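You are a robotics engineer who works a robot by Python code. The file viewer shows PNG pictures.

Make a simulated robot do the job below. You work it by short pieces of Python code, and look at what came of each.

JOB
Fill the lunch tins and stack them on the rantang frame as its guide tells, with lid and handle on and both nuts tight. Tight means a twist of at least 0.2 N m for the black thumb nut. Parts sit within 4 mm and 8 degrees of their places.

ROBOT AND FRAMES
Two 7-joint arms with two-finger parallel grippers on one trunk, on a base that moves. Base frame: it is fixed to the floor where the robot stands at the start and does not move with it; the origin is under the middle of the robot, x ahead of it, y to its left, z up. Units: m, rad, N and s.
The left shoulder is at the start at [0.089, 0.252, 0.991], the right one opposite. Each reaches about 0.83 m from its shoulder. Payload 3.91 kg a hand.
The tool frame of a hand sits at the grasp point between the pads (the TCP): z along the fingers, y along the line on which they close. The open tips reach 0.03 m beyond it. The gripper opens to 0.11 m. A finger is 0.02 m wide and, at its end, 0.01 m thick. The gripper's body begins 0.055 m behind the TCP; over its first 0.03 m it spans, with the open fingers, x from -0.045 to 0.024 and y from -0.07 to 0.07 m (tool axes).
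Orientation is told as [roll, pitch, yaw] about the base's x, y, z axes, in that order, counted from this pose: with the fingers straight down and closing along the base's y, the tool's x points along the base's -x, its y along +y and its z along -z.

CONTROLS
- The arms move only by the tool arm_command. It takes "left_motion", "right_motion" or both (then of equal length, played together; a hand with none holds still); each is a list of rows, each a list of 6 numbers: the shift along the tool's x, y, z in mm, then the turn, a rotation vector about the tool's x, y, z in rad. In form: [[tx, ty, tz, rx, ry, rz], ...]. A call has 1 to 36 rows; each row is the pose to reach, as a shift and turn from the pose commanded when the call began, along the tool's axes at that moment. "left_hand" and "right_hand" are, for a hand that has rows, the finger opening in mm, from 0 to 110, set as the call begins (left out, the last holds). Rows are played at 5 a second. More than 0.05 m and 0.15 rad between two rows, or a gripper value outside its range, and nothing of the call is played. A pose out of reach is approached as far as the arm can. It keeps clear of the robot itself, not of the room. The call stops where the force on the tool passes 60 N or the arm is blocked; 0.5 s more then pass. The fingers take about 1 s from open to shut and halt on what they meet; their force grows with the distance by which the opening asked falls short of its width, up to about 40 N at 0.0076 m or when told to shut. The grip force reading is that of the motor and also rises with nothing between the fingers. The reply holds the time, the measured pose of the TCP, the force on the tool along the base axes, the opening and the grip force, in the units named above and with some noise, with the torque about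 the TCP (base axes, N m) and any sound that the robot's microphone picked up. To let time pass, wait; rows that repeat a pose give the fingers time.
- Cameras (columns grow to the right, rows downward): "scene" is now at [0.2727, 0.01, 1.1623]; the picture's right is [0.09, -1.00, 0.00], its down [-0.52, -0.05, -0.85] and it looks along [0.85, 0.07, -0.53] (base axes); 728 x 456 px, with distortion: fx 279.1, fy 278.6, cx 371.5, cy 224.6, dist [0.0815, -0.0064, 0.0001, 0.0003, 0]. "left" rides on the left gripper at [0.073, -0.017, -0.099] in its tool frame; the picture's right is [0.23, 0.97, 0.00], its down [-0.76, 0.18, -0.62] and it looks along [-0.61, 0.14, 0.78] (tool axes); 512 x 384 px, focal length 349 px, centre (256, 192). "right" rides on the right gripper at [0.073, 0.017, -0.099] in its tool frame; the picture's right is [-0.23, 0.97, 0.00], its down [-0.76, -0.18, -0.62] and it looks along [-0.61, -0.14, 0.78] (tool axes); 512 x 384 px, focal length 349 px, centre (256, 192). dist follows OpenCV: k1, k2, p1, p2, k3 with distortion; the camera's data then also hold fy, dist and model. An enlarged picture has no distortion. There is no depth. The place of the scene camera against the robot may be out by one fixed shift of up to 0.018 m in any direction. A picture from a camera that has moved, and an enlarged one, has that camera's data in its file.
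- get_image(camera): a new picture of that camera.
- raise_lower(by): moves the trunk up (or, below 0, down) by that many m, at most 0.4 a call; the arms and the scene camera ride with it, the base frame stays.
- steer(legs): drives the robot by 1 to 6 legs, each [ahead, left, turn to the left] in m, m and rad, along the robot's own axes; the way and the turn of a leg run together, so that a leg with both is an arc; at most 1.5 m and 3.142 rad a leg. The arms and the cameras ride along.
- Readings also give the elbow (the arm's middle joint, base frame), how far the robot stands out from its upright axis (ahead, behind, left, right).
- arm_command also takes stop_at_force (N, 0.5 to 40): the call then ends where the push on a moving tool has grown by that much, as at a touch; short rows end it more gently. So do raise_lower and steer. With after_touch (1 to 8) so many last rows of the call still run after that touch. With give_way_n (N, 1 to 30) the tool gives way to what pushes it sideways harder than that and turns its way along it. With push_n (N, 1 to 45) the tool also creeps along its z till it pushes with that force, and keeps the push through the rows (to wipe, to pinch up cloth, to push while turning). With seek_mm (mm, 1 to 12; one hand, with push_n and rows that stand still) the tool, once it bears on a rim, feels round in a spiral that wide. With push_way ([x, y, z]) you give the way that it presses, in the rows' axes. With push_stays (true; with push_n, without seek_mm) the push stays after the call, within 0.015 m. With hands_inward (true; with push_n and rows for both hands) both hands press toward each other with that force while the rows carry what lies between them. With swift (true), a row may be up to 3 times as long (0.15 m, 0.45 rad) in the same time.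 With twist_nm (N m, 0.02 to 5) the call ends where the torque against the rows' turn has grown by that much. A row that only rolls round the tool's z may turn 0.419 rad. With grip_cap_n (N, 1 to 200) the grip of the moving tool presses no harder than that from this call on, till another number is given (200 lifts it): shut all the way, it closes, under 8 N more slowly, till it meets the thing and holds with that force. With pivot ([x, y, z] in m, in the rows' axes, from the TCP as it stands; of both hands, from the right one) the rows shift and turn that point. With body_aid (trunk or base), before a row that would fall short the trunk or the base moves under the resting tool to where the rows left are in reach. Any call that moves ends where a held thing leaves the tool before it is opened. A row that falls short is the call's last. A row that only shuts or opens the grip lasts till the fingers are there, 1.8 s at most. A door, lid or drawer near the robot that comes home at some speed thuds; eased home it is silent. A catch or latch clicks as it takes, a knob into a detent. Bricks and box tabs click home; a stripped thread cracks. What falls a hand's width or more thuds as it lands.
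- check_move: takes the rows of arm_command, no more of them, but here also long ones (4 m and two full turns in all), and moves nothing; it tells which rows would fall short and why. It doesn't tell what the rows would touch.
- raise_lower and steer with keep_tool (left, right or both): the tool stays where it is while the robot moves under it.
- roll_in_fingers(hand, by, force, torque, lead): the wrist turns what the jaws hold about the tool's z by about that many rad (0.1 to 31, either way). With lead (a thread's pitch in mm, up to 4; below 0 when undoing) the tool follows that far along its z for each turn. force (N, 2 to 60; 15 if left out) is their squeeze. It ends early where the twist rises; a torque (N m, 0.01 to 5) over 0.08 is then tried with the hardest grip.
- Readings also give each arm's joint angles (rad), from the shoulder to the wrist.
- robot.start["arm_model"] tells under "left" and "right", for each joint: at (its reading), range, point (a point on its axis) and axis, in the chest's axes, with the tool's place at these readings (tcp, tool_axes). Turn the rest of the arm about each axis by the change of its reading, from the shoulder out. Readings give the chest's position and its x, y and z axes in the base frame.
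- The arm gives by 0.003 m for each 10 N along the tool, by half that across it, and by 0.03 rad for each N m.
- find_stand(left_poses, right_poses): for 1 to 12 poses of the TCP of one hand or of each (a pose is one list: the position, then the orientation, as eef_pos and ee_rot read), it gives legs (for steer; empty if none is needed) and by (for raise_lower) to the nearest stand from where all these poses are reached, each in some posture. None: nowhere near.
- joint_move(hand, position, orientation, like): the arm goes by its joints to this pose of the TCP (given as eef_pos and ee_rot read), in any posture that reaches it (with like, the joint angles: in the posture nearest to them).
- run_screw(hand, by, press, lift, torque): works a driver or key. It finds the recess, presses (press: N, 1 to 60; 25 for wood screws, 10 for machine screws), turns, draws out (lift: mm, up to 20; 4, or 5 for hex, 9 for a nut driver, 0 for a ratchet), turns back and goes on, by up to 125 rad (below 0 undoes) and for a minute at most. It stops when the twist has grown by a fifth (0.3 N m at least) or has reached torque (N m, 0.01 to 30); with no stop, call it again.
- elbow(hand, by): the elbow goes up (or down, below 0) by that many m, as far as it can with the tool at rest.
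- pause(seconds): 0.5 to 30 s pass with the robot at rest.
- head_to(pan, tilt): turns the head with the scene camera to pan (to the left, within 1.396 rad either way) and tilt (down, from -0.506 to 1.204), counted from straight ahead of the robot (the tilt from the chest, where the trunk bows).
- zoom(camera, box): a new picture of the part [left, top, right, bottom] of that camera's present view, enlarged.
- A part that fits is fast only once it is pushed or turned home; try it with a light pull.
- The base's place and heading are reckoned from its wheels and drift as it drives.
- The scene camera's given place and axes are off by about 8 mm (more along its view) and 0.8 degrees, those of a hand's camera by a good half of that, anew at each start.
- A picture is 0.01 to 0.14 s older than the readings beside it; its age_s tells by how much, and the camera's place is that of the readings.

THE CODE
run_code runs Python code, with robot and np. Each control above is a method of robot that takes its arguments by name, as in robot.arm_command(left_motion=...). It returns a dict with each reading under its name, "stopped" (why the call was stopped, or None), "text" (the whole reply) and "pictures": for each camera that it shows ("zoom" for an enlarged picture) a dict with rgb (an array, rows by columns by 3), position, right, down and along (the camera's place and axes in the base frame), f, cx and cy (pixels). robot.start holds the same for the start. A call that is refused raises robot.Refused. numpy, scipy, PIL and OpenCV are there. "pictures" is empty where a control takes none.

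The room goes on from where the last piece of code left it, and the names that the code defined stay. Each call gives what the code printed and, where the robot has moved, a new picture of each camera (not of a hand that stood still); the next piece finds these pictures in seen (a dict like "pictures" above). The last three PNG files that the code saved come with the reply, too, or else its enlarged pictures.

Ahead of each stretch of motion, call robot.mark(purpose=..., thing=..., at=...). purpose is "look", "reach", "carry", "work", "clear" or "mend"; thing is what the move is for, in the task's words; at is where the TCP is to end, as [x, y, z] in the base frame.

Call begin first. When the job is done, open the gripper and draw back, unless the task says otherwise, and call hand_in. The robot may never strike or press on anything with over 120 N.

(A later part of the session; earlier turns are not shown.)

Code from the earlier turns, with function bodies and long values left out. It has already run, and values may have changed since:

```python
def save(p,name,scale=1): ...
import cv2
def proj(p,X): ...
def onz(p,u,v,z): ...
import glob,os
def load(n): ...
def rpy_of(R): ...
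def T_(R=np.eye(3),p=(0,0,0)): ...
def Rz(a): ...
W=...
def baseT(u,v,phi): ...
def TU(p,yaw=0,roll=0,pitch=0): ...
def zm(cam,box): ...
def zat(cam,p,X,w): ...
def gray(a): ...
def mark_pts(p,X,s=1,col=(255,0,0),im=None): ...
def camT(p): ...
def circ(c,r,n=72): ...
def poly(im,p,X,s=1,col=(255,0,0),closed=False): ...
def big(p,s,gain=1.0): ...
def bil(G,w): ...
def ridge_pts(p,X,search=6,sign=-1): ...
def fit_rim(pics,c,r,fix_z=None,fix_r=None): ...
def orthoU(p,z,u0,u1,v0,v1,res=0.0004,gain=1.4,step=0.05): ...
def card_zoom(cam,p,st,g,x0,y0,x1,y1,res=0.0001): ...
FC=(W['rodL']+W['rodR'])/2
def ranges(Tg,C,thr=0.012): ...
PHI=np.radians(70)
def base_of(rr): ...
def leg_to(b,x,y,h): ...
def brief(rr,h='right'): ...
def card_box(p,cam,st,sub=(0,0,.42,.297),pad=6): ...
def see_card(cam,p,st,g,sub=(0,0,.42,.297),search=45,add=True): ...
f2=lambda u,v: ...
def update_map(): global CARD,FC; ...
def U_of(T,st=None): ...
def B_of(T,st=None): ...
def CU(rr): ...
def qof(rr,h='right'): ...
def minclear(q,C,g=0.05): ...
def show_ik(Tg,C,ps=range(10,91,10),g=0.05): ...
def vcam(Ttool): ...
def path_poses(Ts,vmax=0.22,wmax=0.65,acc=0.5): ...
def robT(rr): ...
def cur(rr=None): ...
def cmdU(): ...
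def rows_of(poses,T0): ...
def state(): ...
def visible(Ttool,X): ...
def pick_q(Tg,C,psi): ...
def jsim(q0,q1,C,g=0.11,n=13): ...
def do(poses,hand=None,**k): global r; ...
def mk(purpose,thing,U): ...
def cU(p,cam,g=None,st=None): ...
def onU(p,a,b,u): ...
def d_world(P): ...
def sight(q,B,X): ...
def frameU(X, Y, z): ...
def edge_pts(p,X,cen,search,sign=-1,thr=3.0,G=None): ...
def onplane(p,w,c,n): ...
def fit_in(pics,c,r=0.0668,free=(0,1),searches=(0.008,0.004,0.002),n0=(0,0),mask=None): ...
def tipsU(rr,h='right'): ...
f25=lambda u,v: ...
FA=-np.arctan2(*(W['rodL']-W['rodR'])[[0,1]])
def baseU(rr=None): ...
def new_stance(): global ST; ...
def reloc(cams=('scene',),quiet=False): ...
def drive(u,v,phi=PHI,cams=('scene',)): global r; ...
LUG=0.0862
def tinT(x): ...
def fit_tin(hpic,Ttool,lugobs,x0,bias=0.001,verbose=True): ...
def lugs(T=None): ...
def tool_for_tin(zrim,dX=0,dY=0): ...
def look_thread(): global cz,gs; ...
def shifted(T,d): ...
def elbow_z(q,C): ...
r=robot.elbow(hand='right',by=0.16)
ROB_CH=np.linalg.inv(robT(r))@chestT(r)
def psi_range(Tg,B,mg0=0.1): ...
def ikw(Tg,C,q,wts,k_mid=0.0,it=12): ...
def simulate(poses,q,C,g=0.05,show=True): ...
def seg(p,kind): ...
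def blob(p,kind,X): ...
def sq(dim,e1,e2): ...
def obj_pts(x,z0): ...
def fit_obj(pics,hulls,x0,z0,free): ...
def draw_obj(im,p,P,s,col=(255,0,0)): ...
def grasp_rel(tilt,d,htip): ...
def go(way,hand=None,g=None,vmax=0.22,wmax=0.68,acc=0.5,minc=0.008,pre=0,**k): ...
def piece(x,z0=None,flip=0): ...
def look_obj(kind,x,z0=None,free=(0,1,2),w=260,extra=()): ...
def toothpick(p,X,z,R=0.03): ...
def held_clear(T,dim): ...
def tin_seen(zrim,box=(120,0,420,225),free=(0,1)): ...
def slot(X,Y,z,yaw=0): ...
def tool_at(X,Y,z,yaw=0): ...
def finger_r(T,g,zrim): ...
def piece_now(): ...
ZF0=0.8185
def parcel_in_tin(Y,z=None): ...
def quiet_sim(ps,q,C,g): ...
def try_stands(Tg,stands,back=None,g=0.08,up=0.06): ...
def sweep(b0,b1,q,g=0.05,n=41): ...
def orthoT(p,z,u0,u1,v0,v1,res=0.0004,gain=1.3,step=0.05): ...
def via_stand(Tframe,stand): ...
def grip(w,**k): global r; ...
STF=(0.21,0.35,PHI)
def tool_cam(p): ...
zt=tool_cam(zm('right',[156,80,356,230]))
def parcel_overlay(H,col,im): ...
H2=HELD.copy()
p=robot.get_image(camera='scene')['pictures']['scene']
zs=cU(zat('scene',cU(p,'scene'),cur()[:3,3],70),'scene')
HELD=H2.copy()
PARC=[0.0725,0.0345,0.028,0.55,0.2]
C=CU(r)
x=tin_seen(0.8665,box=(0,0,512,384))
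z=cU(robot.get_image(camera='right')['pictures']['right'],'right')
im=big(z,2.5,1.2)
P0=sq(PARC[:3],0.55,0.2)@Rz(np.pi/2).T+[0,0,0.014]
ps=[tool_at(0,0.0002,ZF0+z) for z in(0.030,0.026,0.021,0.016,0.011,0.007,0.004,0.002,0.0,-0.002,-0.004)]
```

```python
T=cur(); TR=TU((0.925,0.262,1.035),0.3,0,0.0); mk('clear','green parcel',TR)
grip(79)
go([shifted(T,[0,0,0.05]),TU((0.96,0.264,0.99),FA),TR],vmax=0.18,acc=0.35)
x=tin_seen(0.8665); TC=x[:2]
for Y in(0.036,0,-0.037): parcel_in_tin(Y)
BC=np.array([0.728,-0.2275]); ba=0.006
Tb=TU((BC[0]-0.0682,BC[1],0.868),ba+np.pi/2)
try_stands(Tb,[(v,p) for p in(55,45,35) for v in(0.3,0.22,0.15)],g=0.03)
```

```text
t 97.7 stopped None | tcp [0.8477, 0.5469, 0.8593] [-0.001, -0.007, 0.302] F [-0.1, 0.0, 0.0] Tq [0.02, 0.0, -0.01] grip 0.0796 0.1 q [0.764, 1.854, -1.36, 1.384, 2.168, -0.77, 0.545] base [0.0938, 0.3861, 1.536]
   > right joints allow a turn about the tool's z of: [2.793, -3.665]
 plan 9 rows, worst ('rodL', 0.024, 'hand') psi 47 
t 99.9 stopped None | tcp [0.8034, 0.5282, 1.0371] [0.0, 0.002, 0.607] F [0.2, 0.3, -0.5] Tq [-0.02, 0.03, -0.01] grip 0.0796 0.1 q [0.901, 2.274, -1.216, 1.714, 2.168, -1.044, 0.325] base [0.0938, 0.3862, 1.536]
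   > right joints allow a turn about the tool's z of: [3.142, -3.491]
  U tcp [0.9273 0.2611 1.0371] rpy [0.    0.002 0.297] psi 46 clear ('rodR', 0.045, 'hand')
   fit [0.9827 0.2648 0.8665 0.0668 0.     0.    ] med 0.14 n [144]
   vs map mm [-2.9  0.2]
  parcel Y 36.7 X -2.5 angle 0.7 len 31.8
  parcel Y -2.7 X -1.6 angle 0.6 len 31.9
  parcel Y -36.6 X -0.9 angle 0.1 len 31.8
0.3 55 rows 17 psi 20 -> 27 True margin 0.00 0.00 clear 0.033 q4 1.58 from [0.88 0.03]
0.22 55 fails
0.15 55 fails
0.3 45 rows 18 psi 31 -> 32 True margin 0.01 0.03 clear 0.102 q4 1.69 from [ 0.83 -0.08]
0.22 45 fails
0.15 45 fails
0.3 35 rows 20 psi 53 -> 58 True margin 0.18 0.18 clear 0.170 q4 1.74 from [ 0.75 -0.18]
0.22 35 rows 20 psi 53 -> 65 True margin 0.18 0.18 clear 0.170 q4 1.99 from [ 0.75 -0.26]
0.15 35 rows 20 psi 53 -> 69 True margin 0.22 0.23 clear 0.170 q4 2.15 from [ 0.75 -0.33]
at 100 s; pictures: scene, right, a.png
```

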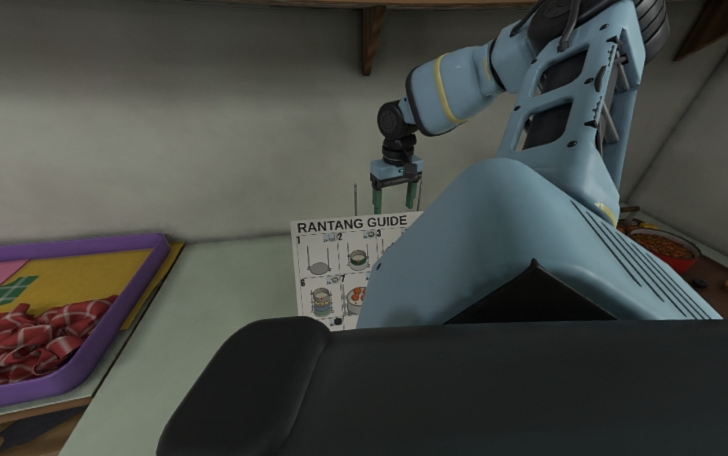

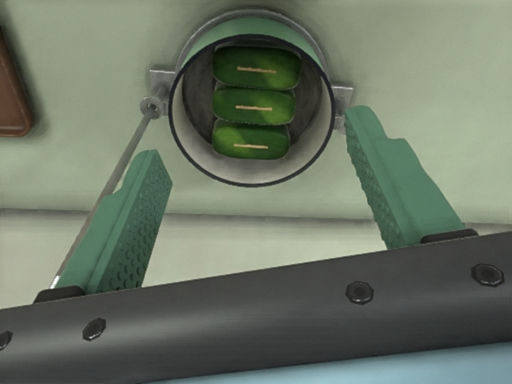

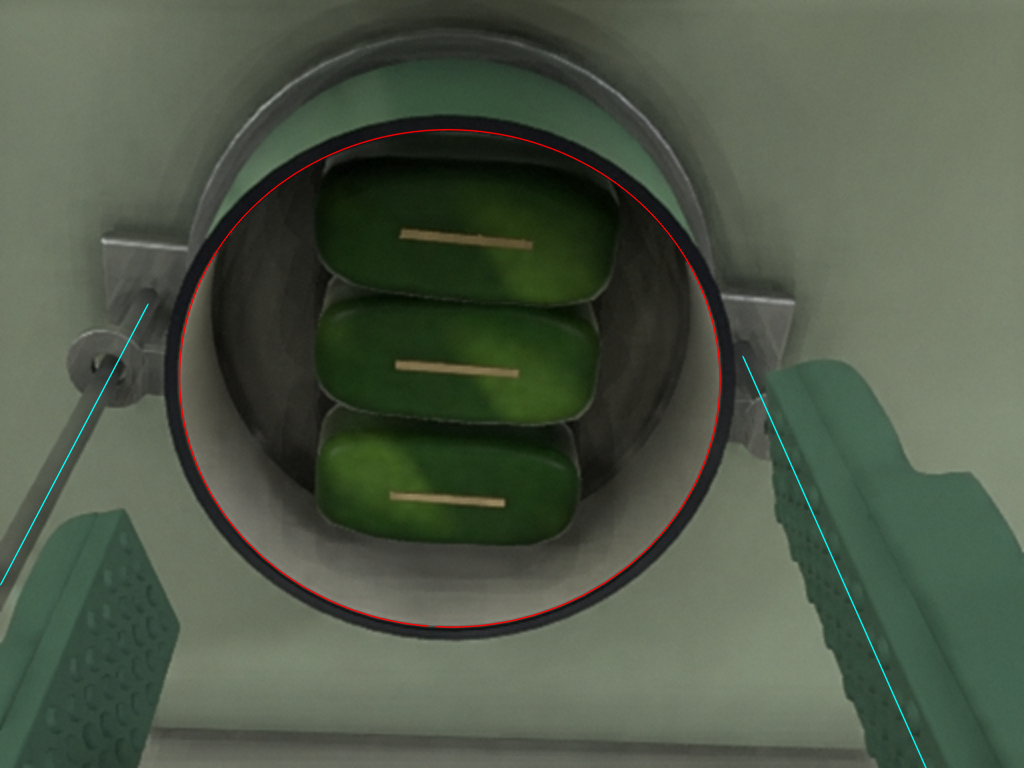

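```python
zA=cU(zm('right',(130,60,220,128)),'right'); zB=cU(zm('right',(300,60,390,128)),'right'); zC=cU(zm('right',(160,25,345,190)),'right')
def ov(z):
    im=big(z,1.5,1.4)
    for k in('rodL','rodR'):
        poly(im,z,circ([*W[k][:2],0.8087],0.003),1.5,(0,255,255)); poly(im,z,circ([*W[k][:2],0.8575],0.003),1.5,(0,255,255))
    for s in(1,-1): poly(im,z,circ(slot(s*LUG,0,0.8575)[:3,3],0.0043),1.5); poly(im,z,circ(slot(s*LUG,0,0.8575)[:3,3],0.011),1.5)
    return im
save(np.hstack([ov(zA),ov(zB)]),'a.png')
near=cU(load([f[5:-4] for f in sorted(glob.glob('pics/*_right.png'))][-2]),'right')
xn,_,_=fit_in([near],[*TC,0.8665],free=(0,1,2),searches=(0.004,0.002,0.001)); xf,_,_=fit_in([zC],[*TC,0.8665],free=(0,1,2),searches=(0.004,0.002,0.001))
for dep in(0.018,0.020,0.022):
    print(dep,[[(np.round((toothpick(p,slot(0,Y,x[2]-dep)[:3,3],x[2]-dep,0.02)[0]-x[:2])*1000,1).tolist(),toothpick(p,slot(0,Y,x[2]-dep)[:3,3],x[2]-dep,0.02)[2]) for Y in(0.036,-0.002,-0.037)] for p,x in((near,xn),(zC,xf))])
```

```text
fit [0.983  0.2649 0.866  0.0668 0.     0.    ] med 0.09 n [61]
   fit [0.9827 0.2649 0.8667 0.0668 0.     0.    ] med 0.11 n [150]
0.018 [[([35.9, 1.4], 0.0313), ([-3.3, 1.2], 0.03), ([-37.0, 1.5], 0.0315)], [([35.5, 1.3], 0.0316), ([-3.6, 1.4], 0.0315), ([-37.3, 1.6], 0.0315)]]
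0.02 [[([38.1, 1.0], 0.0318), ([-1.9, 0.9], 0.0305), ([-36.2, 1.1], 0.0321)], [([36.7, 1.4], 0.0318), ([-2.7, 1.5], 0.0317), ([-36.6, 1.6], 0.0317)]]
0.022 [[([40.3, 0.7], 0.0324), ([-0.4, 0.5], 0.031), ([-35.3, 0.8], 0.0326)], [([37.9, 1.5], 0.032), ([-1.8, 1.5], 0.0319), ([-35.9, 1.7], 0.0319)]]
at 100 s; pictures: a.png
```

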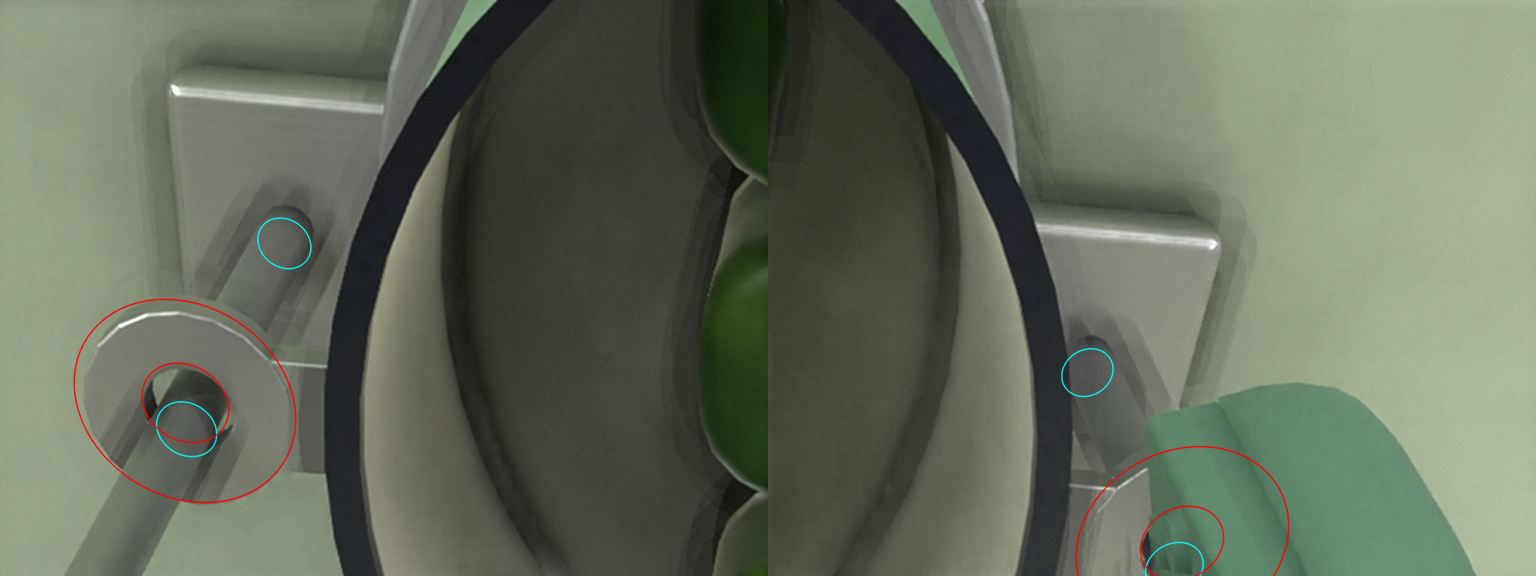

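```python
TC=np.array([0.9828,0.2649]); GM=grasp_rel(0,0,0.013); Tg=slot(-0.0015,-0.003,ZF0)@GM
mk('mend','middle green parcel',Tg)
go([TU((0.96,0.265,0.99),FA),shifted(Tg,[0,0,0.06]),Tg],vmax=0.16,acc=0.3,hand=83)
def parcels(Ys=(0.036,-0.002,-0.037)):
    p=cU(robot.get_image(camera='right')['pictures']['right'],'right'); x,_,_=fit_in([p],[*TC,0.8663],free=(0,1),searches=(0.004,0.002,0.001))
    out=[]
    for Y in Ys:
        c,a,l=toothpick(p,[x[0]+Y,x[1],x[2]-0.0178],x[2]-0.0178,0.02); d=Rz(-FA)[:2,:2]@(c-x[:2])*1000; out.append((round(d[0],1),round(-d[1],1),round(np.degrees(a-np.pi/2-FA),1)))
    print('  parcels (Y,X,deg)',np.array(out).tolist()); return x,out
x,o=parcels(); print((np.linalg.inv(T_(Rz(FA),(x[0],x[1],0)))@cur())[:3,3])
```

```text
plan 10 rows, worst ('rodL', 0.021, 'hand') psi 40 
t 102.2 stopped None | tcp [0.8504, 0.5498, 0.86] [0.001, 0.005, 0.29] F [0.1, -0.9, 0.1] Tq [0.0, -0.01, 0.02] grip 0.083 0.0 q [0.792, 1.84, -1.368, 1.358, 2.166, -0.798, 0.545] base [0.0938, 0.3861, 1.536]
   > right joints allow a turn about the tool's z of: [2.793, -3.665]
  U tcp [0.9787 0.2673 0.86  ] rpy [ 0.001  0.005 -0.02 ] psi 38 clear ('rodL', 0.022, 'hand')
   fit [0.9837 0.2643 0.8663 0.0668 0.     0.    ] med 0.24 n [61]
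  parcels (Y,X,deg) [[35.0, -2.4, 0.3], [-4.1, -1.4, 1.0], [-37.5, -0.7, 0.1]]
[-0.00507647  0.0028782   0.86      ]
at 102 s; pictures: scene, right
```

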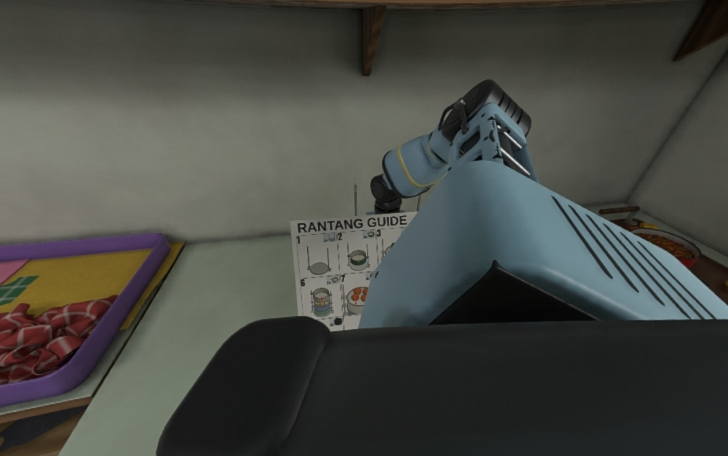

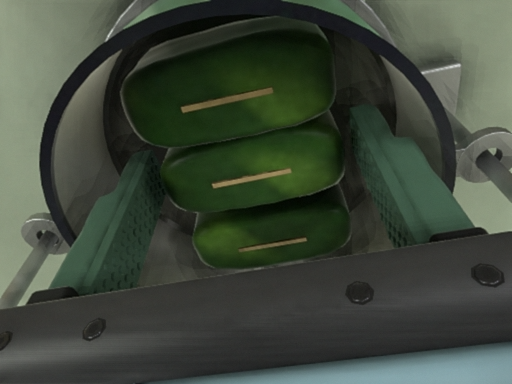

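```python
T=cur(); T1=shifted(T,[0,-0.002,0]); do([T1],hand=0,grip_cap_n=12)
if r['right_finger_force']<7: grip(0)
T=cur(); do([shifted(T,[0.003,-0.0008,0.001]),shifted(T,[0.006,-0.0008,0.001]),shifted(T,[0.0082,-0.0008,0.001])])
x,o=parcels()
```

```text
t 103.4 stopped None | tcp [0.8522, 0.5487, 0.8602] [0.002, 0.004, 0.282] F [-0.6, 0.0, 0.4] Tq [0.05, 0.01, 0.01] grip 0.0715 6.9 q [0.792, 1.841, -1.372, 1.36, 2.169, -0.796, 0.548] base [0.0938, 0.3861, 1.536]
   > right joints allow a turn about the tool's z of: [2.793, -3.665]
  U tcp [0.98   0.2657 0.8602] rpy [ 0.002  0.004 -0.028] psi 38 clear ('rodL', 0.025, 'hand')
t 103.6 stopped None | tcp [0.8522, 0.5487, 0.8602] [0.002, 0.004, 0.282] F [0.1, 0.1, -0.6] Tq [-0.02, -0.01, -0.03] grip 0.0712 9.7 q [0.792, 1.841, -1.372, 1.36, 2.169, -0.796, 0.548] base [0.0938, 0.3862, 1.536]
   > right joints allow a turn about the tool's z of: [2.793, -3.665]
t 104.5 stopped None | tcp [0.8598, 0.5487, 0.8598] [0.0, 0.008, 0.282] F [-0.8, 0.3, -0.1] Tq [-0.02, -0.01, 0.0] grip 0.071 8.6 q [0.799, 1.824, -1.368, 1.312, 2.183, -0.822, 0.52] base [0.0938, 0.3861, 1.536]
   > right joints allow a turn about the tool's z of: [2.793, -3.491]
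  U tcp [0.9873 0.2634 0.8598] rpy [ 0.     0.008 -0.028] psi 39 clear ('rodR', 0.024, 'fore')
   fit [0.9843 0.265  0.8663 0.0668 0.     0.    ] med 0.15 n [53]
  parcels (Y,X,deg) [[37.1, -2.8, 0.5], [4.3, 0.2, 0.7], [-37.6, -1.2, 0.2]]
at 105 s; pictures: scene, right
```

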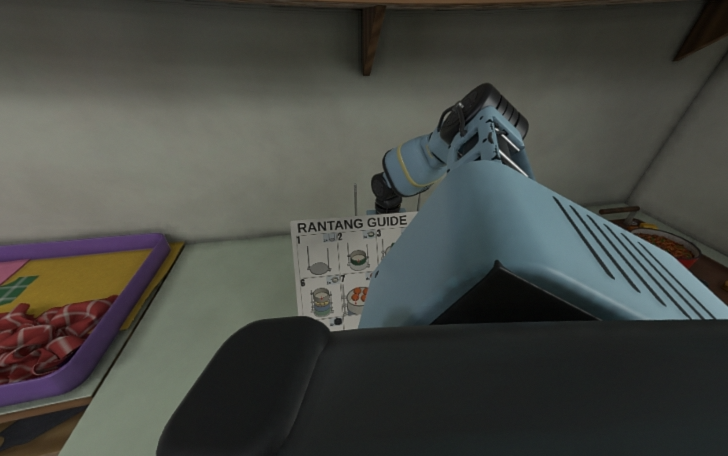

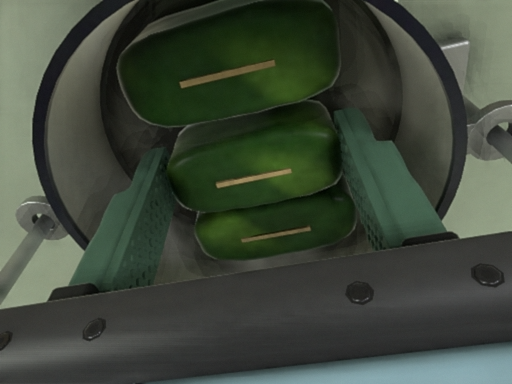

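```python
T=cur(); do([shifted(T,[-0.002,0,0]),shifted(T,[-0.0038,0,0])])
x,o=parcels((0.037,0.001,-0.037))
```

```text
t 105.2 stopped None | tcp [0.8561, 0.5485, 0.8607] [0.003, 0.006, 0.285] F [0.2, -0.6, -0.4] Tq [-0.01, 0.02, 0.0] grip 0.071 8.6 q [0.796, 1.833, -1.368, 1.333, 2.176, -0.812, 0.534] base [0.0938, 0.3862, 1.536]
   > right joints allow a turn about the tool's z of: [2.793, -3.491]
  U tcp [0.9837 0.2644 0.8607] rpy [ 0.003  0.006 -0.025] psi 38 clear ('rodL', 0.027, 'hand')
   fit [0.9829 0.2641 0.8663 0.0668 0.     0.    ] med 0.14 n [77]
  parcels (Y,X,deg) [[38.5, -2.1, 1.0], [2.1, -0.2, 0.8], [-37.2, -0.6, 0.1]]
at 105 s; pictures: scene, right
```

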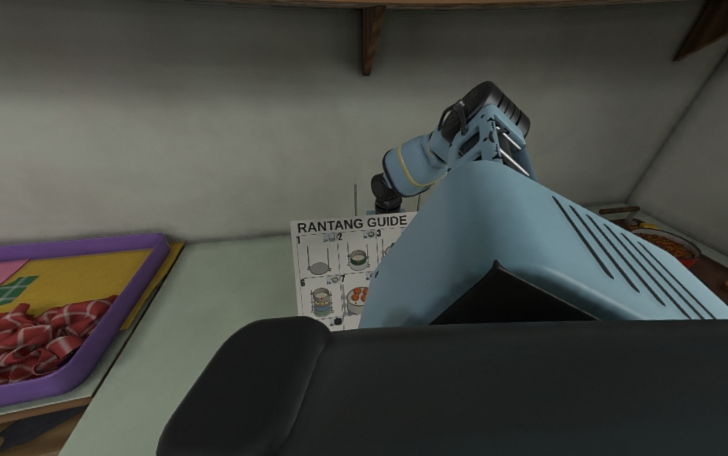

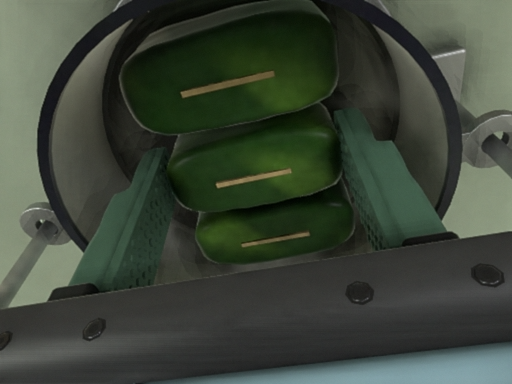

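```python
T=cur(); TR=TU((0.915,0.262,1.04),0.9,0,0.0); mk('clear','green parcel',TR)
grip(79)
go([shifted(T,[0,0,0.05]),TU((0.955,0.264,0.985),FA),TU((0.925,0.263,1.03),0.3),TR],vmax=0.18,acc=0.35)
x=tin_seen(0.8665); TC=x[:2]
z=cU(zm('right',(140,10,400,205)),'right')
for Y in(0.037,0,-0.037):
    try:
        c,a,l=toothpick(z,slot(0,Y,0.8487)[:3,3],0.8487,0.02); print((Rz(-FA)[:2,:2]@(c-TC)*1000).round(1),l)
    except Exception as e: print(e)
Tb=TU((BC[0]-0.0682,BC[1],0.868),ba+np.pi/2)
try_stands(Tb,[(v,p) for p in(40,35,30) for v in(0.3,0.22)],g=0.03)
sweep(baseU(),(0.2,0.28,np.radians(35)),qof(r),0.08)
```

```text
t 105.8 stopped None | tcp [0.8561, 0.5485, 0.8608] [0.003, 0.006, 0.285] F [0.1, -0.3, 0.0] Tq [-0.02, -0.03, 0.02] grip 0.0786 0.1 q [0.796, 1.833, -1.368, 1.333, 2.176, -0.812, 0.534] base [0.0938, 0.3861, 1.536]
   > right joints allow a turn about the tool's z of: [2.793, -3.491]
 plan 14 rows, worst ('rodL', 0.025, 'hand') psi 57 
t 108.9 stopped None | tcp [0.7908, 0.5251, 1.0385] [-0.005, 0.003, 1.21] F [-0.8, 0.5, 0.2] Tq [0.0, 0.01, 0.0] grip 0.0786 0.1 q [1.016, 2.281, -1.23, 1.772, 2.072, -1.105, -0.202] base [0.0938, 0.3862, 1.536]
   > right joints allow a turn about the tool's z of: [3.665, -2.793]
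  U tcp [0.9144 0.262  1.0385] rpy [-0.005  0.003  0.9  ] psi 51 clear ('guide', 0.037, 'hand')
   fit [0.983  0.263  0.8665 0.0668 0.     0.    ] med 0.12 n [129]
   vs map mm [-2.6 -1.6]
[38.4  2.3] 0.031
[1.7 0.4] 0.0315
[-37.1   0.6] 0.0313
0.3 40 rows 14 psi 51 -> 50 True margin 0.07 0.08 clear 0.151 q4 1.72 from [ 0.78 -0.13]
0.22 40 rows 14 psi 50 -> 57 True margin 0.06 0.06 clear 0.151 q4 1.98 from [ 0.78 -0.21]
0.3 35 rows 15 psi 52 -> 59 True margin 0.18 0.18 clear 0.175 q4 1.74 from [ 0.74 -0.17]
0.22 35 rows 15 psi 51 -> 64 True margin 0.18 0.18 clear 0.175 q4 1.99 from [ 0.74 -0.25]
0.3 30 rows 16 psi 52 -> 65 True margin 0.28 0.28 clear 0.207 q4 1.75 from [ 0.7  -0.22]
0.22 30 rows 16 psi 53 -> 68 True margin 0.28 0.29 clear 0.207 q4 1.98 from [ 0.7 -0.3]
 sweep worst ('guide', -0.004, 'hand') [0.859 0.035 1.037] max base u 0.21 tool end [ 0.728 -0.189  1.037]
at 109 s; pictures: scene, right, a.png
```

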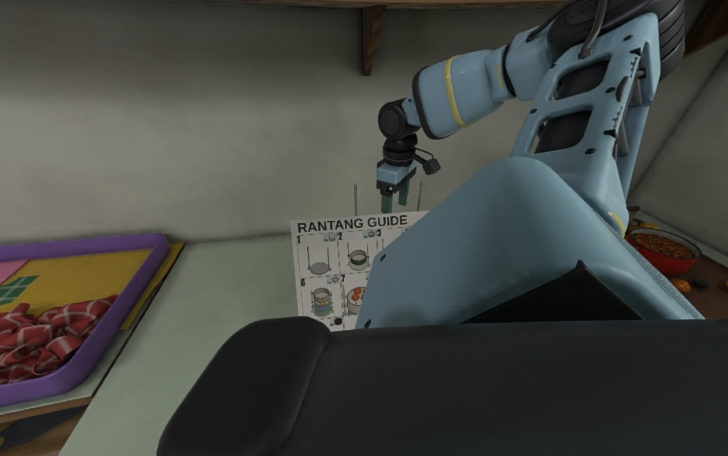

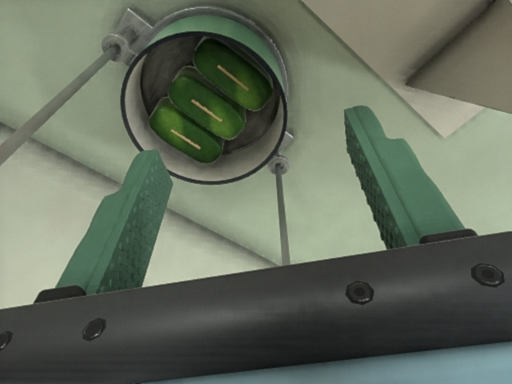

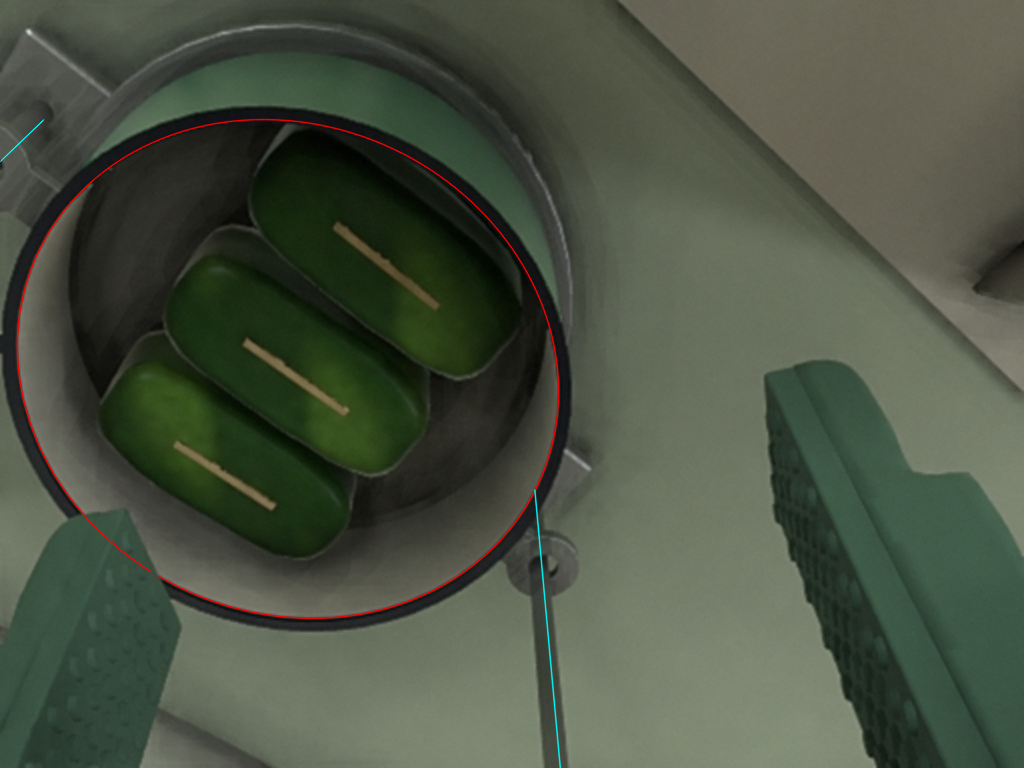

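```python
for st in[(0.21,0.15,35),(0.21,0.1,35),(0.21,0.05,35),(0.215,0.1,38)]: print(st); sweep(baseU(),(st[0],st[1],np.radians(st[2])),qof(r),0.079)
try_stands(Tb,[(v,p) for p in(35,) for v in(0.15,0.1,0.05)],g=0.03)
Tb2=TU((BC[0]+0.0682,BC[1],0.868),ba-np.pi/2)
def sweep2(b0,bs,q,g):
    w=9
    for b in bs: w=min(w,sweep(b0,b,q,g)[0]); b0=np.array(b)
    return w
sweep2(baseU(),[(0.21,0.2,np.radians(62)),(0.205,0.2,np.radians(33))],qof(r),0.079)
```

```text
(0.21, 0.15, 35)
 sweep worst ('guide', 0.019, 'hand') [0.888 0.034 1.037] max base u 0.224 tool end [ 0.738 -0.319  1.037]
(0.21, 0.1, 35)
 sweep worst ('rodR', 0.024, 'hand') [0.911 0.214 1.037] max base u 0.228 tool end [ 0.738 -0.369  1.037]
(0.21, 0.05, 35)
 sweep worst ('rodR', 0.023, 'hand') [0.912 0.211 1.037] max base u 0.232 tool end [ 0.738 -0.419  1.037]
(0.215, 0.1, 38)
 sweep worst ('rodR', 0.025, 'hand') [0.911 0.217 1.037] max base u 0.229 tool end [ 0.767 -0.34   1.037]
0.15 35 rows 15 psi 52 -> 68 True margin 0.22 0.22 clear 0.175 q4 2.15 from [ 0.74 -0.32]
0.1 35 rows 15 psi 53 -> 69 True margin 0.18 0.18 clear 0.175 q4 2.25 from [ 0.74 -0.37]
0.05 35 rows 15 psi 56 -> 68 True margin 0.11 0.11 clear 0.175 q4 2.32 from [ 0.74 -0.42]
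 sweep worst ('guide', 0.023, 'hand') [0.896 0.04  1.037] max base u 0.212 tool end [0.893 0.022 1.037]
 sweep worst ('guide', 0.026, 'hand') [0.893 0.022 1.037] max base u 0.21 tool end [ 0.717 -0.287  1.037]
at 109 s; pictures: none, as the robot has not moved
```

```python
mk('reach','blue tin',Tb)
gs=drive(0.21,0.125,np.radians(35))
hb=cU(robot.get_image(camera='right')['pictures']['right'],'right'); save(big(hb,2),'b.png')
go([TU((0.69,-0.27,0.99),1.0),shifted(Tb,[0,0,0.058])],hand=30)
hb2=cU(robot.get_image(camera='right')['pictures']['right'],'right')
x,rg,_=fit_in([hb2],[*BC,0.863],free=(0,1),searches=(0.008,0.004,0.002)); im=big(hb2,2); poly(im,hb2,rg,2); save(im,'a.png')
```

```text
leg [-0.1744 -0.1355 -0.615 ]
t 111.4 stopped None | tcp [0.8131, -0.1017, 1.0394] [-0.001, -0.002, 0.596] F [0.5, 0.5, 0.7] Tq [0.03, 0.03, 0.0] grip 0.0786 0.1 q [1.019, 2.285, -1.232, 1.775, 2.073, -1.101, -0.204] base [0.1694, 0.1856, 0.922]
scene S111 card matches 44
rms 0.67 n 44 bad []
('st', 9) [-2.1  4.6 -4. ] +- [0.8 1.  1.3]
  base [0.2165 0.1314 0.618 ]
  U tcp [ 0.7447 -0.3354  1.0394] rpy [-0.001 -0.002  0.292] psi 52 clear ('shelf', 0.173, 'wrist')
 plan 12 rows, worst ('shelf', 0.176, 'wrist') psi 53 
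t 114.2 stopped None | tcp [0.6986, -0.0236, 0.9261] [-0.001, 0.0, 1.883] F [-0.1, -0.1, 0.5] Tq [0.01, -0.02, -0.04] grip 0.0369 0.3 q [1.077, 2.217, -1.47, 2.265, 1.58, -0.803, -0.888] base [0.1694, 0.1854, 0.922]
   > right joints allow a turn about the tool's z of: [3.84, -2.094]
  U tcp [ 0.6588 -0.2266  0.9261] rpy [-1.000e-03  0.000e+00  1.579e+00] psi 48 clear ('guide', 0.275, 'hand')
   fit [ 0.7282 -0.2251  0.863   0.0668  0.      0.    ] med 0.3 n [134]
at 114 s; pictures: scene, right, left, b.png, a.png
```

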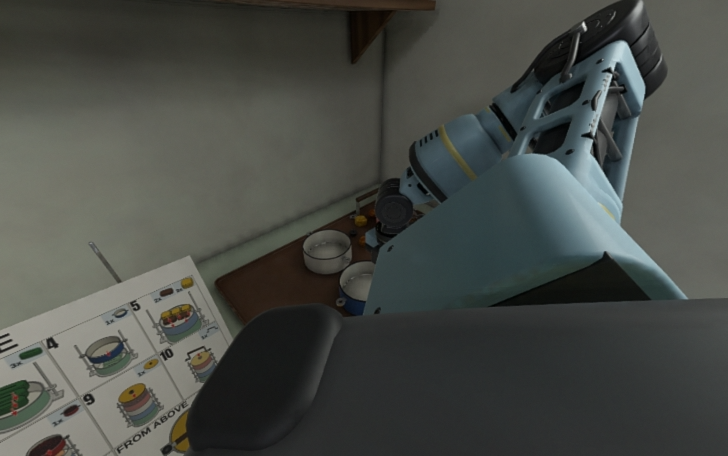

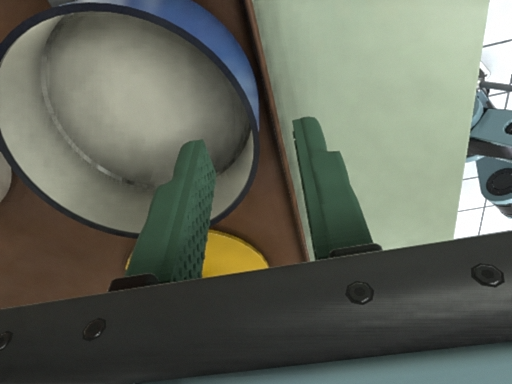

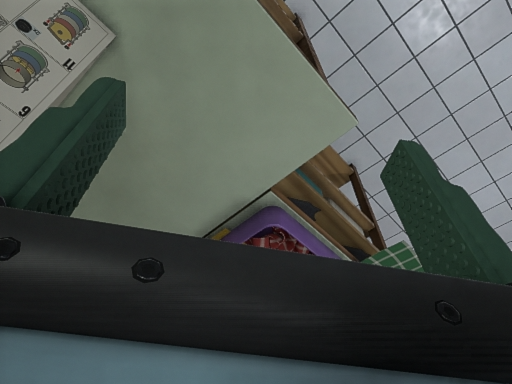

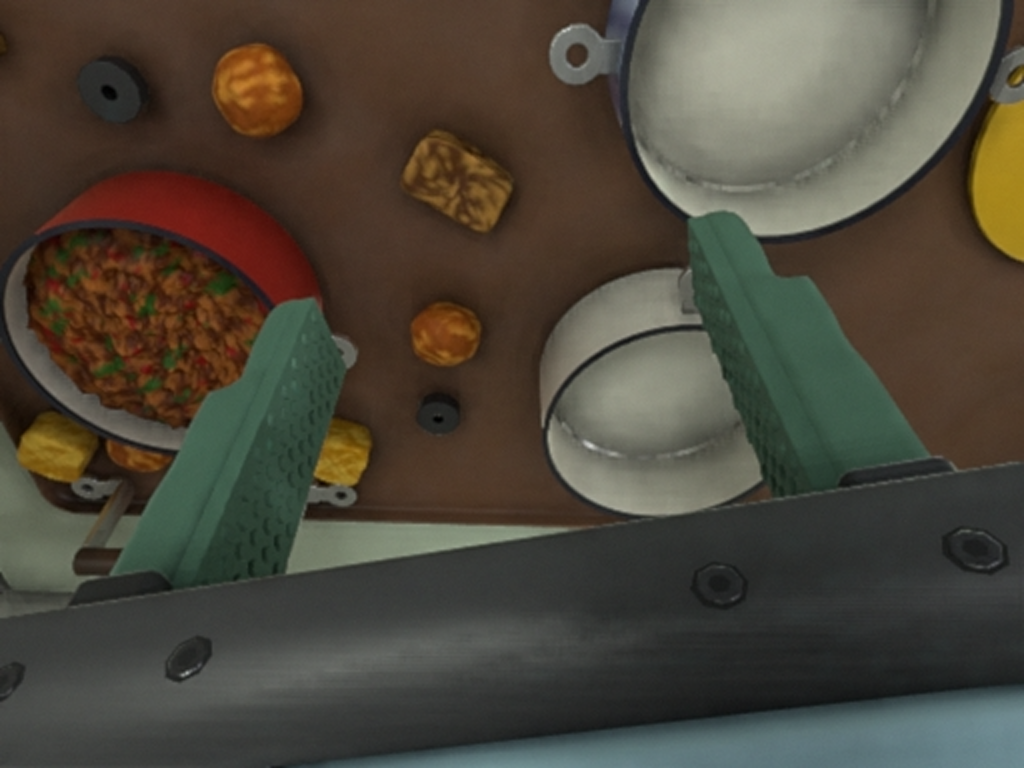

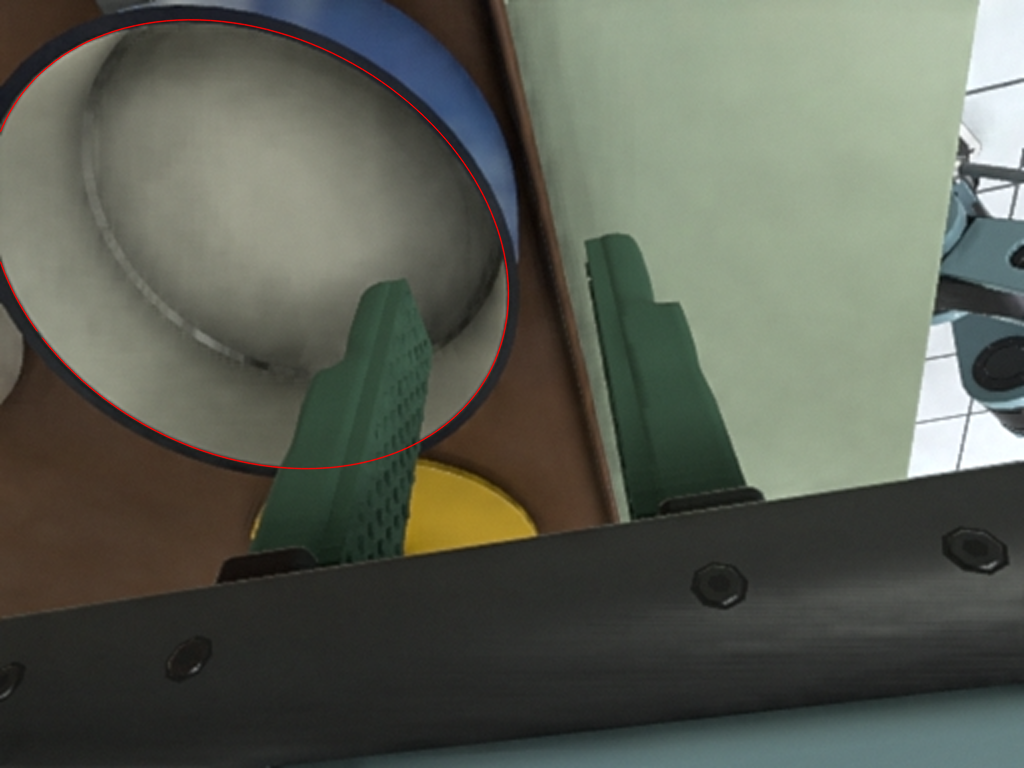

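```python
lr=onz(hb,*f2(577,54),0.8545); ll=onz(hb,*f2(1017,76),0.8545); print(lr,ll,np.linalg.norm(lr-ll)); ba=np.arctan2(-(ll-lr)[0],(ll-lr)[1]); print('angle',ba)
x,rg,_=fit_in([hb2],[*BC,0.863],free=(0,1,2),searches=(0.004,0.002,0.001)); BC=x[:2]
def wall_grip(c,a,z): return TU((c[0]-0.0682*np.cos(a),c[1]-0.0682*np.sin(a),z),a+np.pi/2)
Tb=wall_grip(BC,ba,0.870)
go([shifted(Tb,[0,0,0.025]),Tb],vmax=0.12,acc=0.3,hand=24,grip_cap_n=200)
hb3=cU(robot.get_image(camera='right')['pictures']['right'],'right'); x,rg,_=fit_in([hb3],[*BC,0.863],free=(0,1,2),searches=(0.003,0.002,0.001))
print(wall_grip(x[:2],ba,0.87)[:3,3]-cur()[:3,3])
```

```text
[ 0.72907909 -0.31010431  0.8545    ] [ 0.72581197 -0.1390269   0.8545    ] 0.17110860773017852
angle 0.019094997068224914
   fit [ 0.7288 -0.2244  0.8621  0.0668  0.      0.    ] med 0.2 n [128]
 plan 5 rows, worst ('guide', 0.264, 'hand') psi 44 
t 115.8 stopped None | tcp [0.7001, -0.0224, 0.8705] [-0.003, 0.002, 1.894] F [-0.2, 0.2, -0.1] Tq [-0.02, -0.01, -0.01] grip 0.0236 0.0 q [1.058, 2.075, -1.585, 2.197, 1.415, -0.702, -0.78] base [0.1694, 0.1855, 0.922]
   > right joints allow a turn about the tool's z of: [3.84, -2.269]
  U tcp [ 0.6606 -0.2259  0.8705] rpy [-0.003  0.002  1.59 ] psi 44 clear ('guide', 0.265, 'hand')
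   fit [ 0.729  -0.2232  0.8617  0.0668  0.      0.    ] med 0.17 n [77]
[ 0.00021402  0.00143245 -0.0005    ]
at 116 s; pictures: scene, right
```

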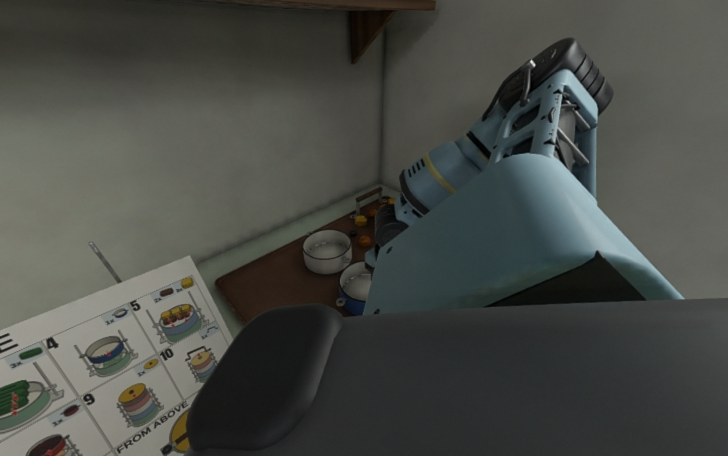

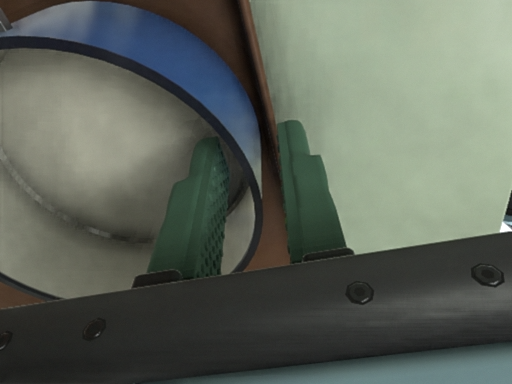

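```python
do([shifted(cur(),[0.0002,0.0014,0])],hand=0)
if r['right_finger_force']<35: grip(0)
STF=(0.21,0.303,PHI); TRt=TU((0.845,0.267,1.15),FA+np.pi/2); Tc=via_stand(TRt,STF); print(Tc[:3,3],rpy_of(Tc[:3,:3]))
ps=path_poses([cur(),shifted(cur(),[0,0,0.07]),Tc]); q=simulate(ps,qof(r),CU(r),0.005)
sweep(baseU(),STF,q,0.005)
C=baseT(*STF)@ROB_CH
q=simulate(path_poses([TRt,TU((0.895,0.267,1.135),1.55),TU((0.917,0.267,1.10),1.55),TU((0.917,0.267,1.083),1.55)],vmax=0.1),q,C,0.005)
q=simulate(path_poses([TU((0.917,0.267,1.083),1.55),TU((0.917,0.267,0.93),1.55)],vmax=0.1),q,C,0.005)
```

```text
t 116.4 stopped None | tcp [0.7012, -0.0211, 0.871] [-0.003, 0.002, 1.894] F [-0.9, -0.2, 1.6] Tq [0.03, 0.04, -0.02] grip 0.0046 40.0 q [1.058, 2.075, -1.58, 2.199, 1.417, -0.707, -0.777] base [0.1694, 0.1854, 0.922]
   > right joints allow a turn about the tool's z of: [3.84, -2.269]
  U tcp [ 0.6621 -0.225   0.871 ] rpy [-0.003  0.002  1.59 ] psi 44 clear ('guide', 0.264, 'hand')
[ 0.71876409 -0.25892204  1.15      ] [0.        0.        0.9415533]
 sim end q [ 1.18  2.37 -0.91  1.94  2.07 -1.46 -0.6 ] psi 69 worst ('shelf', 0.134, 'wrist', 9) joint margin 0.15
 sweep worst ('shelf', 0.022, 'wrist') [0.849 0.174 1.148] max base u 0.226 tool end [0.847 0.271 1.148]
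 sim end q [ 1.24  2.16 -1.07  1.73  1.92 -1.42 -0.69] psi 71 worst ('shelf', 0.012, 'wrist', 1) joint margin 0.22
 sim end q [ 1.29  2.01 -1.46  1.74  1.77 -1.06 -0.64] psi 60 worst ('guide', 0.028, 'hand', 4) joint margin 0.41
at 116 s; pictures: scene, right
```

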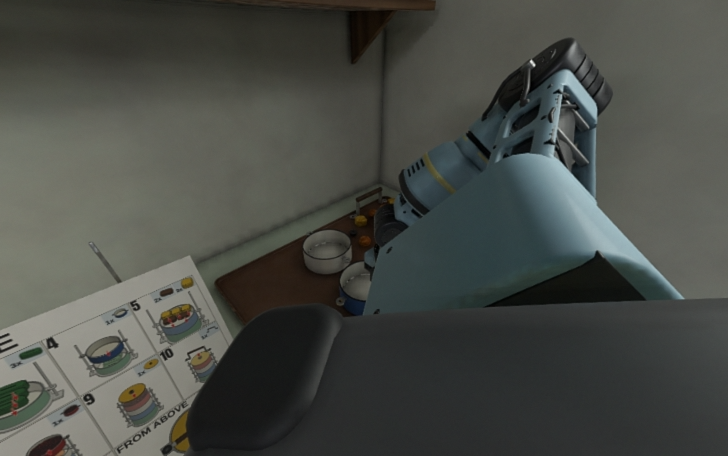

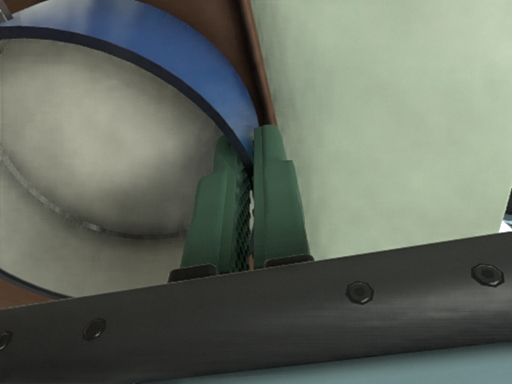

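```python
mk('carry','blue tin',frameU(0,-0.0685,0.93))
go([shifted(cur(),[0,0,0.07]),Tc])
hh=cU(robot.get_image(camera='right')['pictures']['right'],'right')
x=fit_tin(hh,cur(),[],[0.002,-0.068,0.009,0,0,0,0.009]); TIN=tinT(x); LD=0.0085
Tt=cur()@TIN; low=(circ([0,0,-0.057],0.07)@Tt[:3,:3].T+Tt[:3,3])[:,2].min(); print('lowest point of the tin',low)
w,mu=sweep(baseU(),STF,qof(r),0.005)
assert low>1.077 and w>0.012
gs=drive(*STF)
```

```text
plan 10 rows, worst ('shelf', 0.134, 'wrist') psi 69 
t 118.9 stopped None | tcp [0.7644, -0.0351, 1.1492] [0.01, 0.002, 1.246] F [-0.5, 0.4, -0.6] Tq [0.03, 0.13, -0.01] grip 0.0045 40.0 q [1.204, 2.346, -0.913, 1.939, 2.059, -1.496, -0.588] base [0.1694, 0.1854, 0.922]
   > right joints allow a turn about the tool's z of: [3.665, -2.443]
  U tcp [ 0.7182 -0.2573  1.1492] rpy [0.01  0.002 0.942] psi 70 clear ('shelf', 0.133, 'wrist')
tin [  2.  -69.1   6.2 -15.9  13.6  -1.    9. ] 
  sd [5.0000e-01 3.0000e-01 7.0000e-01 2.0200e+01 2.3300e+01 2.9699e+03
 7.0000e-01] cost 4.9 97
lowest point of the tin 1.0832443846240256
 sweep worst ('shelf', 0.022, 'wrist') [0.848 0.16  1.147] max base u 0.226 tool end [0.847 0.27  1.147]
leg [0.1348 0.1109 0.6037]
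t 121.3 stopped None | tcp [0.7277, 0.5057, 1.1499] [0.006, 0.003, 1.856] F [0.4, 0.5, -1.2] Tq [0.02, 0.08, -0.02] grip 0.0045 40.5 q [1.204, 2.347, -0.911, 1.941, 2.058, -1.492, -0.586] base [0.1086, 0.3444, 1.53]
scene S112 card matches 43
rms 0.32 n 43 bad []
('st', 10) [-1.4  2.9 -8.8] +- [1.1 1.2 1.5]
  base [0.2077 0.2983 1.2212]
  U tcp [0.8465 0.2638 1.1499] rpy [0.006 0.003 1.547] psi 70 clear ('shelf', 0.022, 'wrist')
at 121 s; pictures: scene, right, left, 303_zoom.png
```

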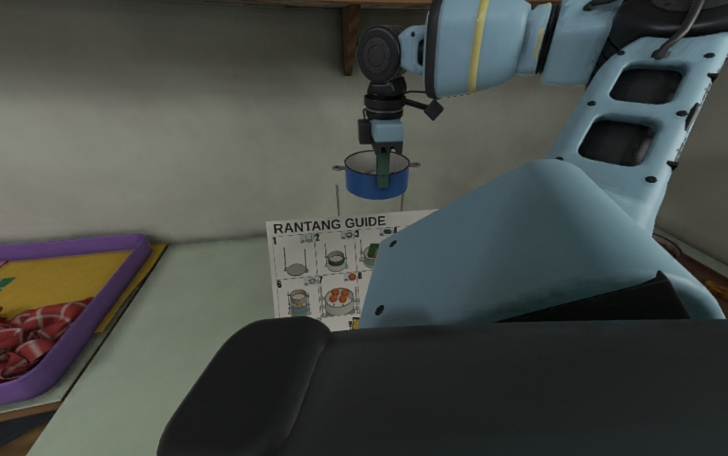

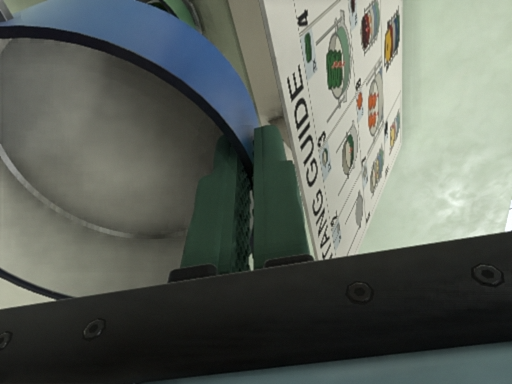

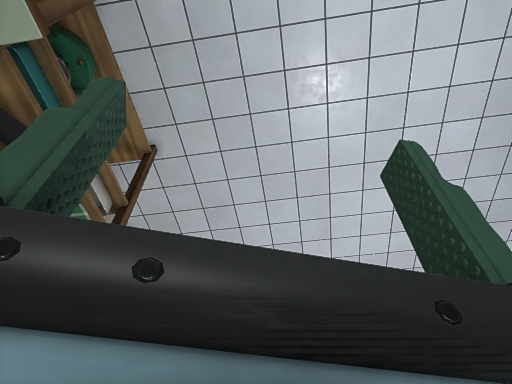

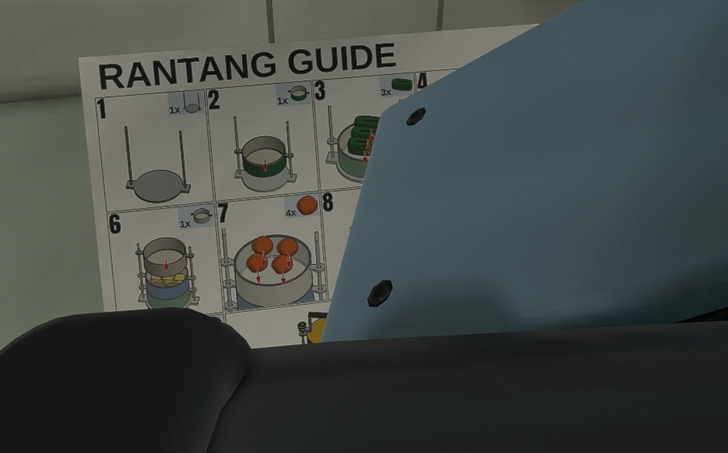

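```python
def hole_px(p,X,rad=0.0042,search=0.006,ring=(0.0055,0.009)):
    G=cv2.GaussianBlur(gray(p['rgb']),(0,0),0.7); c=proj(p,X); s=search*p['f']/np.linalg.norm(X-p['position'])
    A=np.vstack([proj(p,circ(X,k*rad,25)[:-1]) for k in(0.3,0.6,0.85)])-c; B=np.vstack([proj(p,circ(X,k,25)[:-1]) for k in np.linspace(rad*1.2,ring[1],3)])-c
    def score(cs): return np.nanmean(bil(G,cs[:,None]+B[None]),1)-np.nanmean(bil(G,cs[:,None]+A[None]),1)
    g=np.arange(-s,s,0.5); cs=c+np.stack(np.meshgrid(g,g),-1).reshape(-1,2); sc_=score(cs); b=cs[np.nanargmax(sc_)]
    g=np.arange(-1,1.01,0.125); cs=b+np.stack(np.meshgrid(g,g),-1).reshape(-1,2); sc_=score(cs); return cs[np.nanargmax(sc_)]
def thread_view(g,w=110):
    p=cU(robot.get_image(camera='scene')['pictures']['scene'],'scene',g); X=(lugs().mean(0)+FC)/2
    return cU(zat('scene',p,X,w),'scene',g)
cz=thread_view(gs['scene']); hp=[hole_px(cz,X) for X in lugs()]; print(hp,proj(cz,lugs()))
hh=cU(robot.get_image(camera='right')['pictures']['right'],'right')
x=fit_tin(hh,cur(),[(cz,cur(),hp[0],hp[1])],[0.002,-0.068,0.008,0,0,0,0.009],bias=0.0015); TIN=tinT(x); LD=x[6]
im=big(cz,2,1.5); mark_pts(cz,[W['rodL'],W['rodR']],2,im=im); mark_pts(cz,lugs(),2,(0,255,255),im=im)
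for h_ in hp: cv2.drawMarker(im,tuple(((h_+.5)*2-.5).round().astype(int)),(255,255,0),cv2.MARKER_TILTED_CROSS,10,1)
Tt=cur()@TIN
for d,rr in((0,0.07),(-0.053,0.07)): poly(im,cz,circ([0,0,d],rr)@Tt[:3,:3].T+Tt[:3,3]+x[7:10],2,(0,255,0))
save(im,'a.png')
```

```text
[array([639.31815502, 163.06593289]), array([119.42689832, 183.62376087])] [[644.38152708 148.12930495]
 [130.17751828 178.24938082]]
tin [  2.1 -68.3   8.6 -29.9  16.4  56.8   8.9  -1.6   3.7   0.5] 
  sd [ 0.4  0.2  0.6  7.4  7.4 18.2  0.7  1.1  0.5  1. ] cost 7.6 74
at 121 s; pictures: a.png
```

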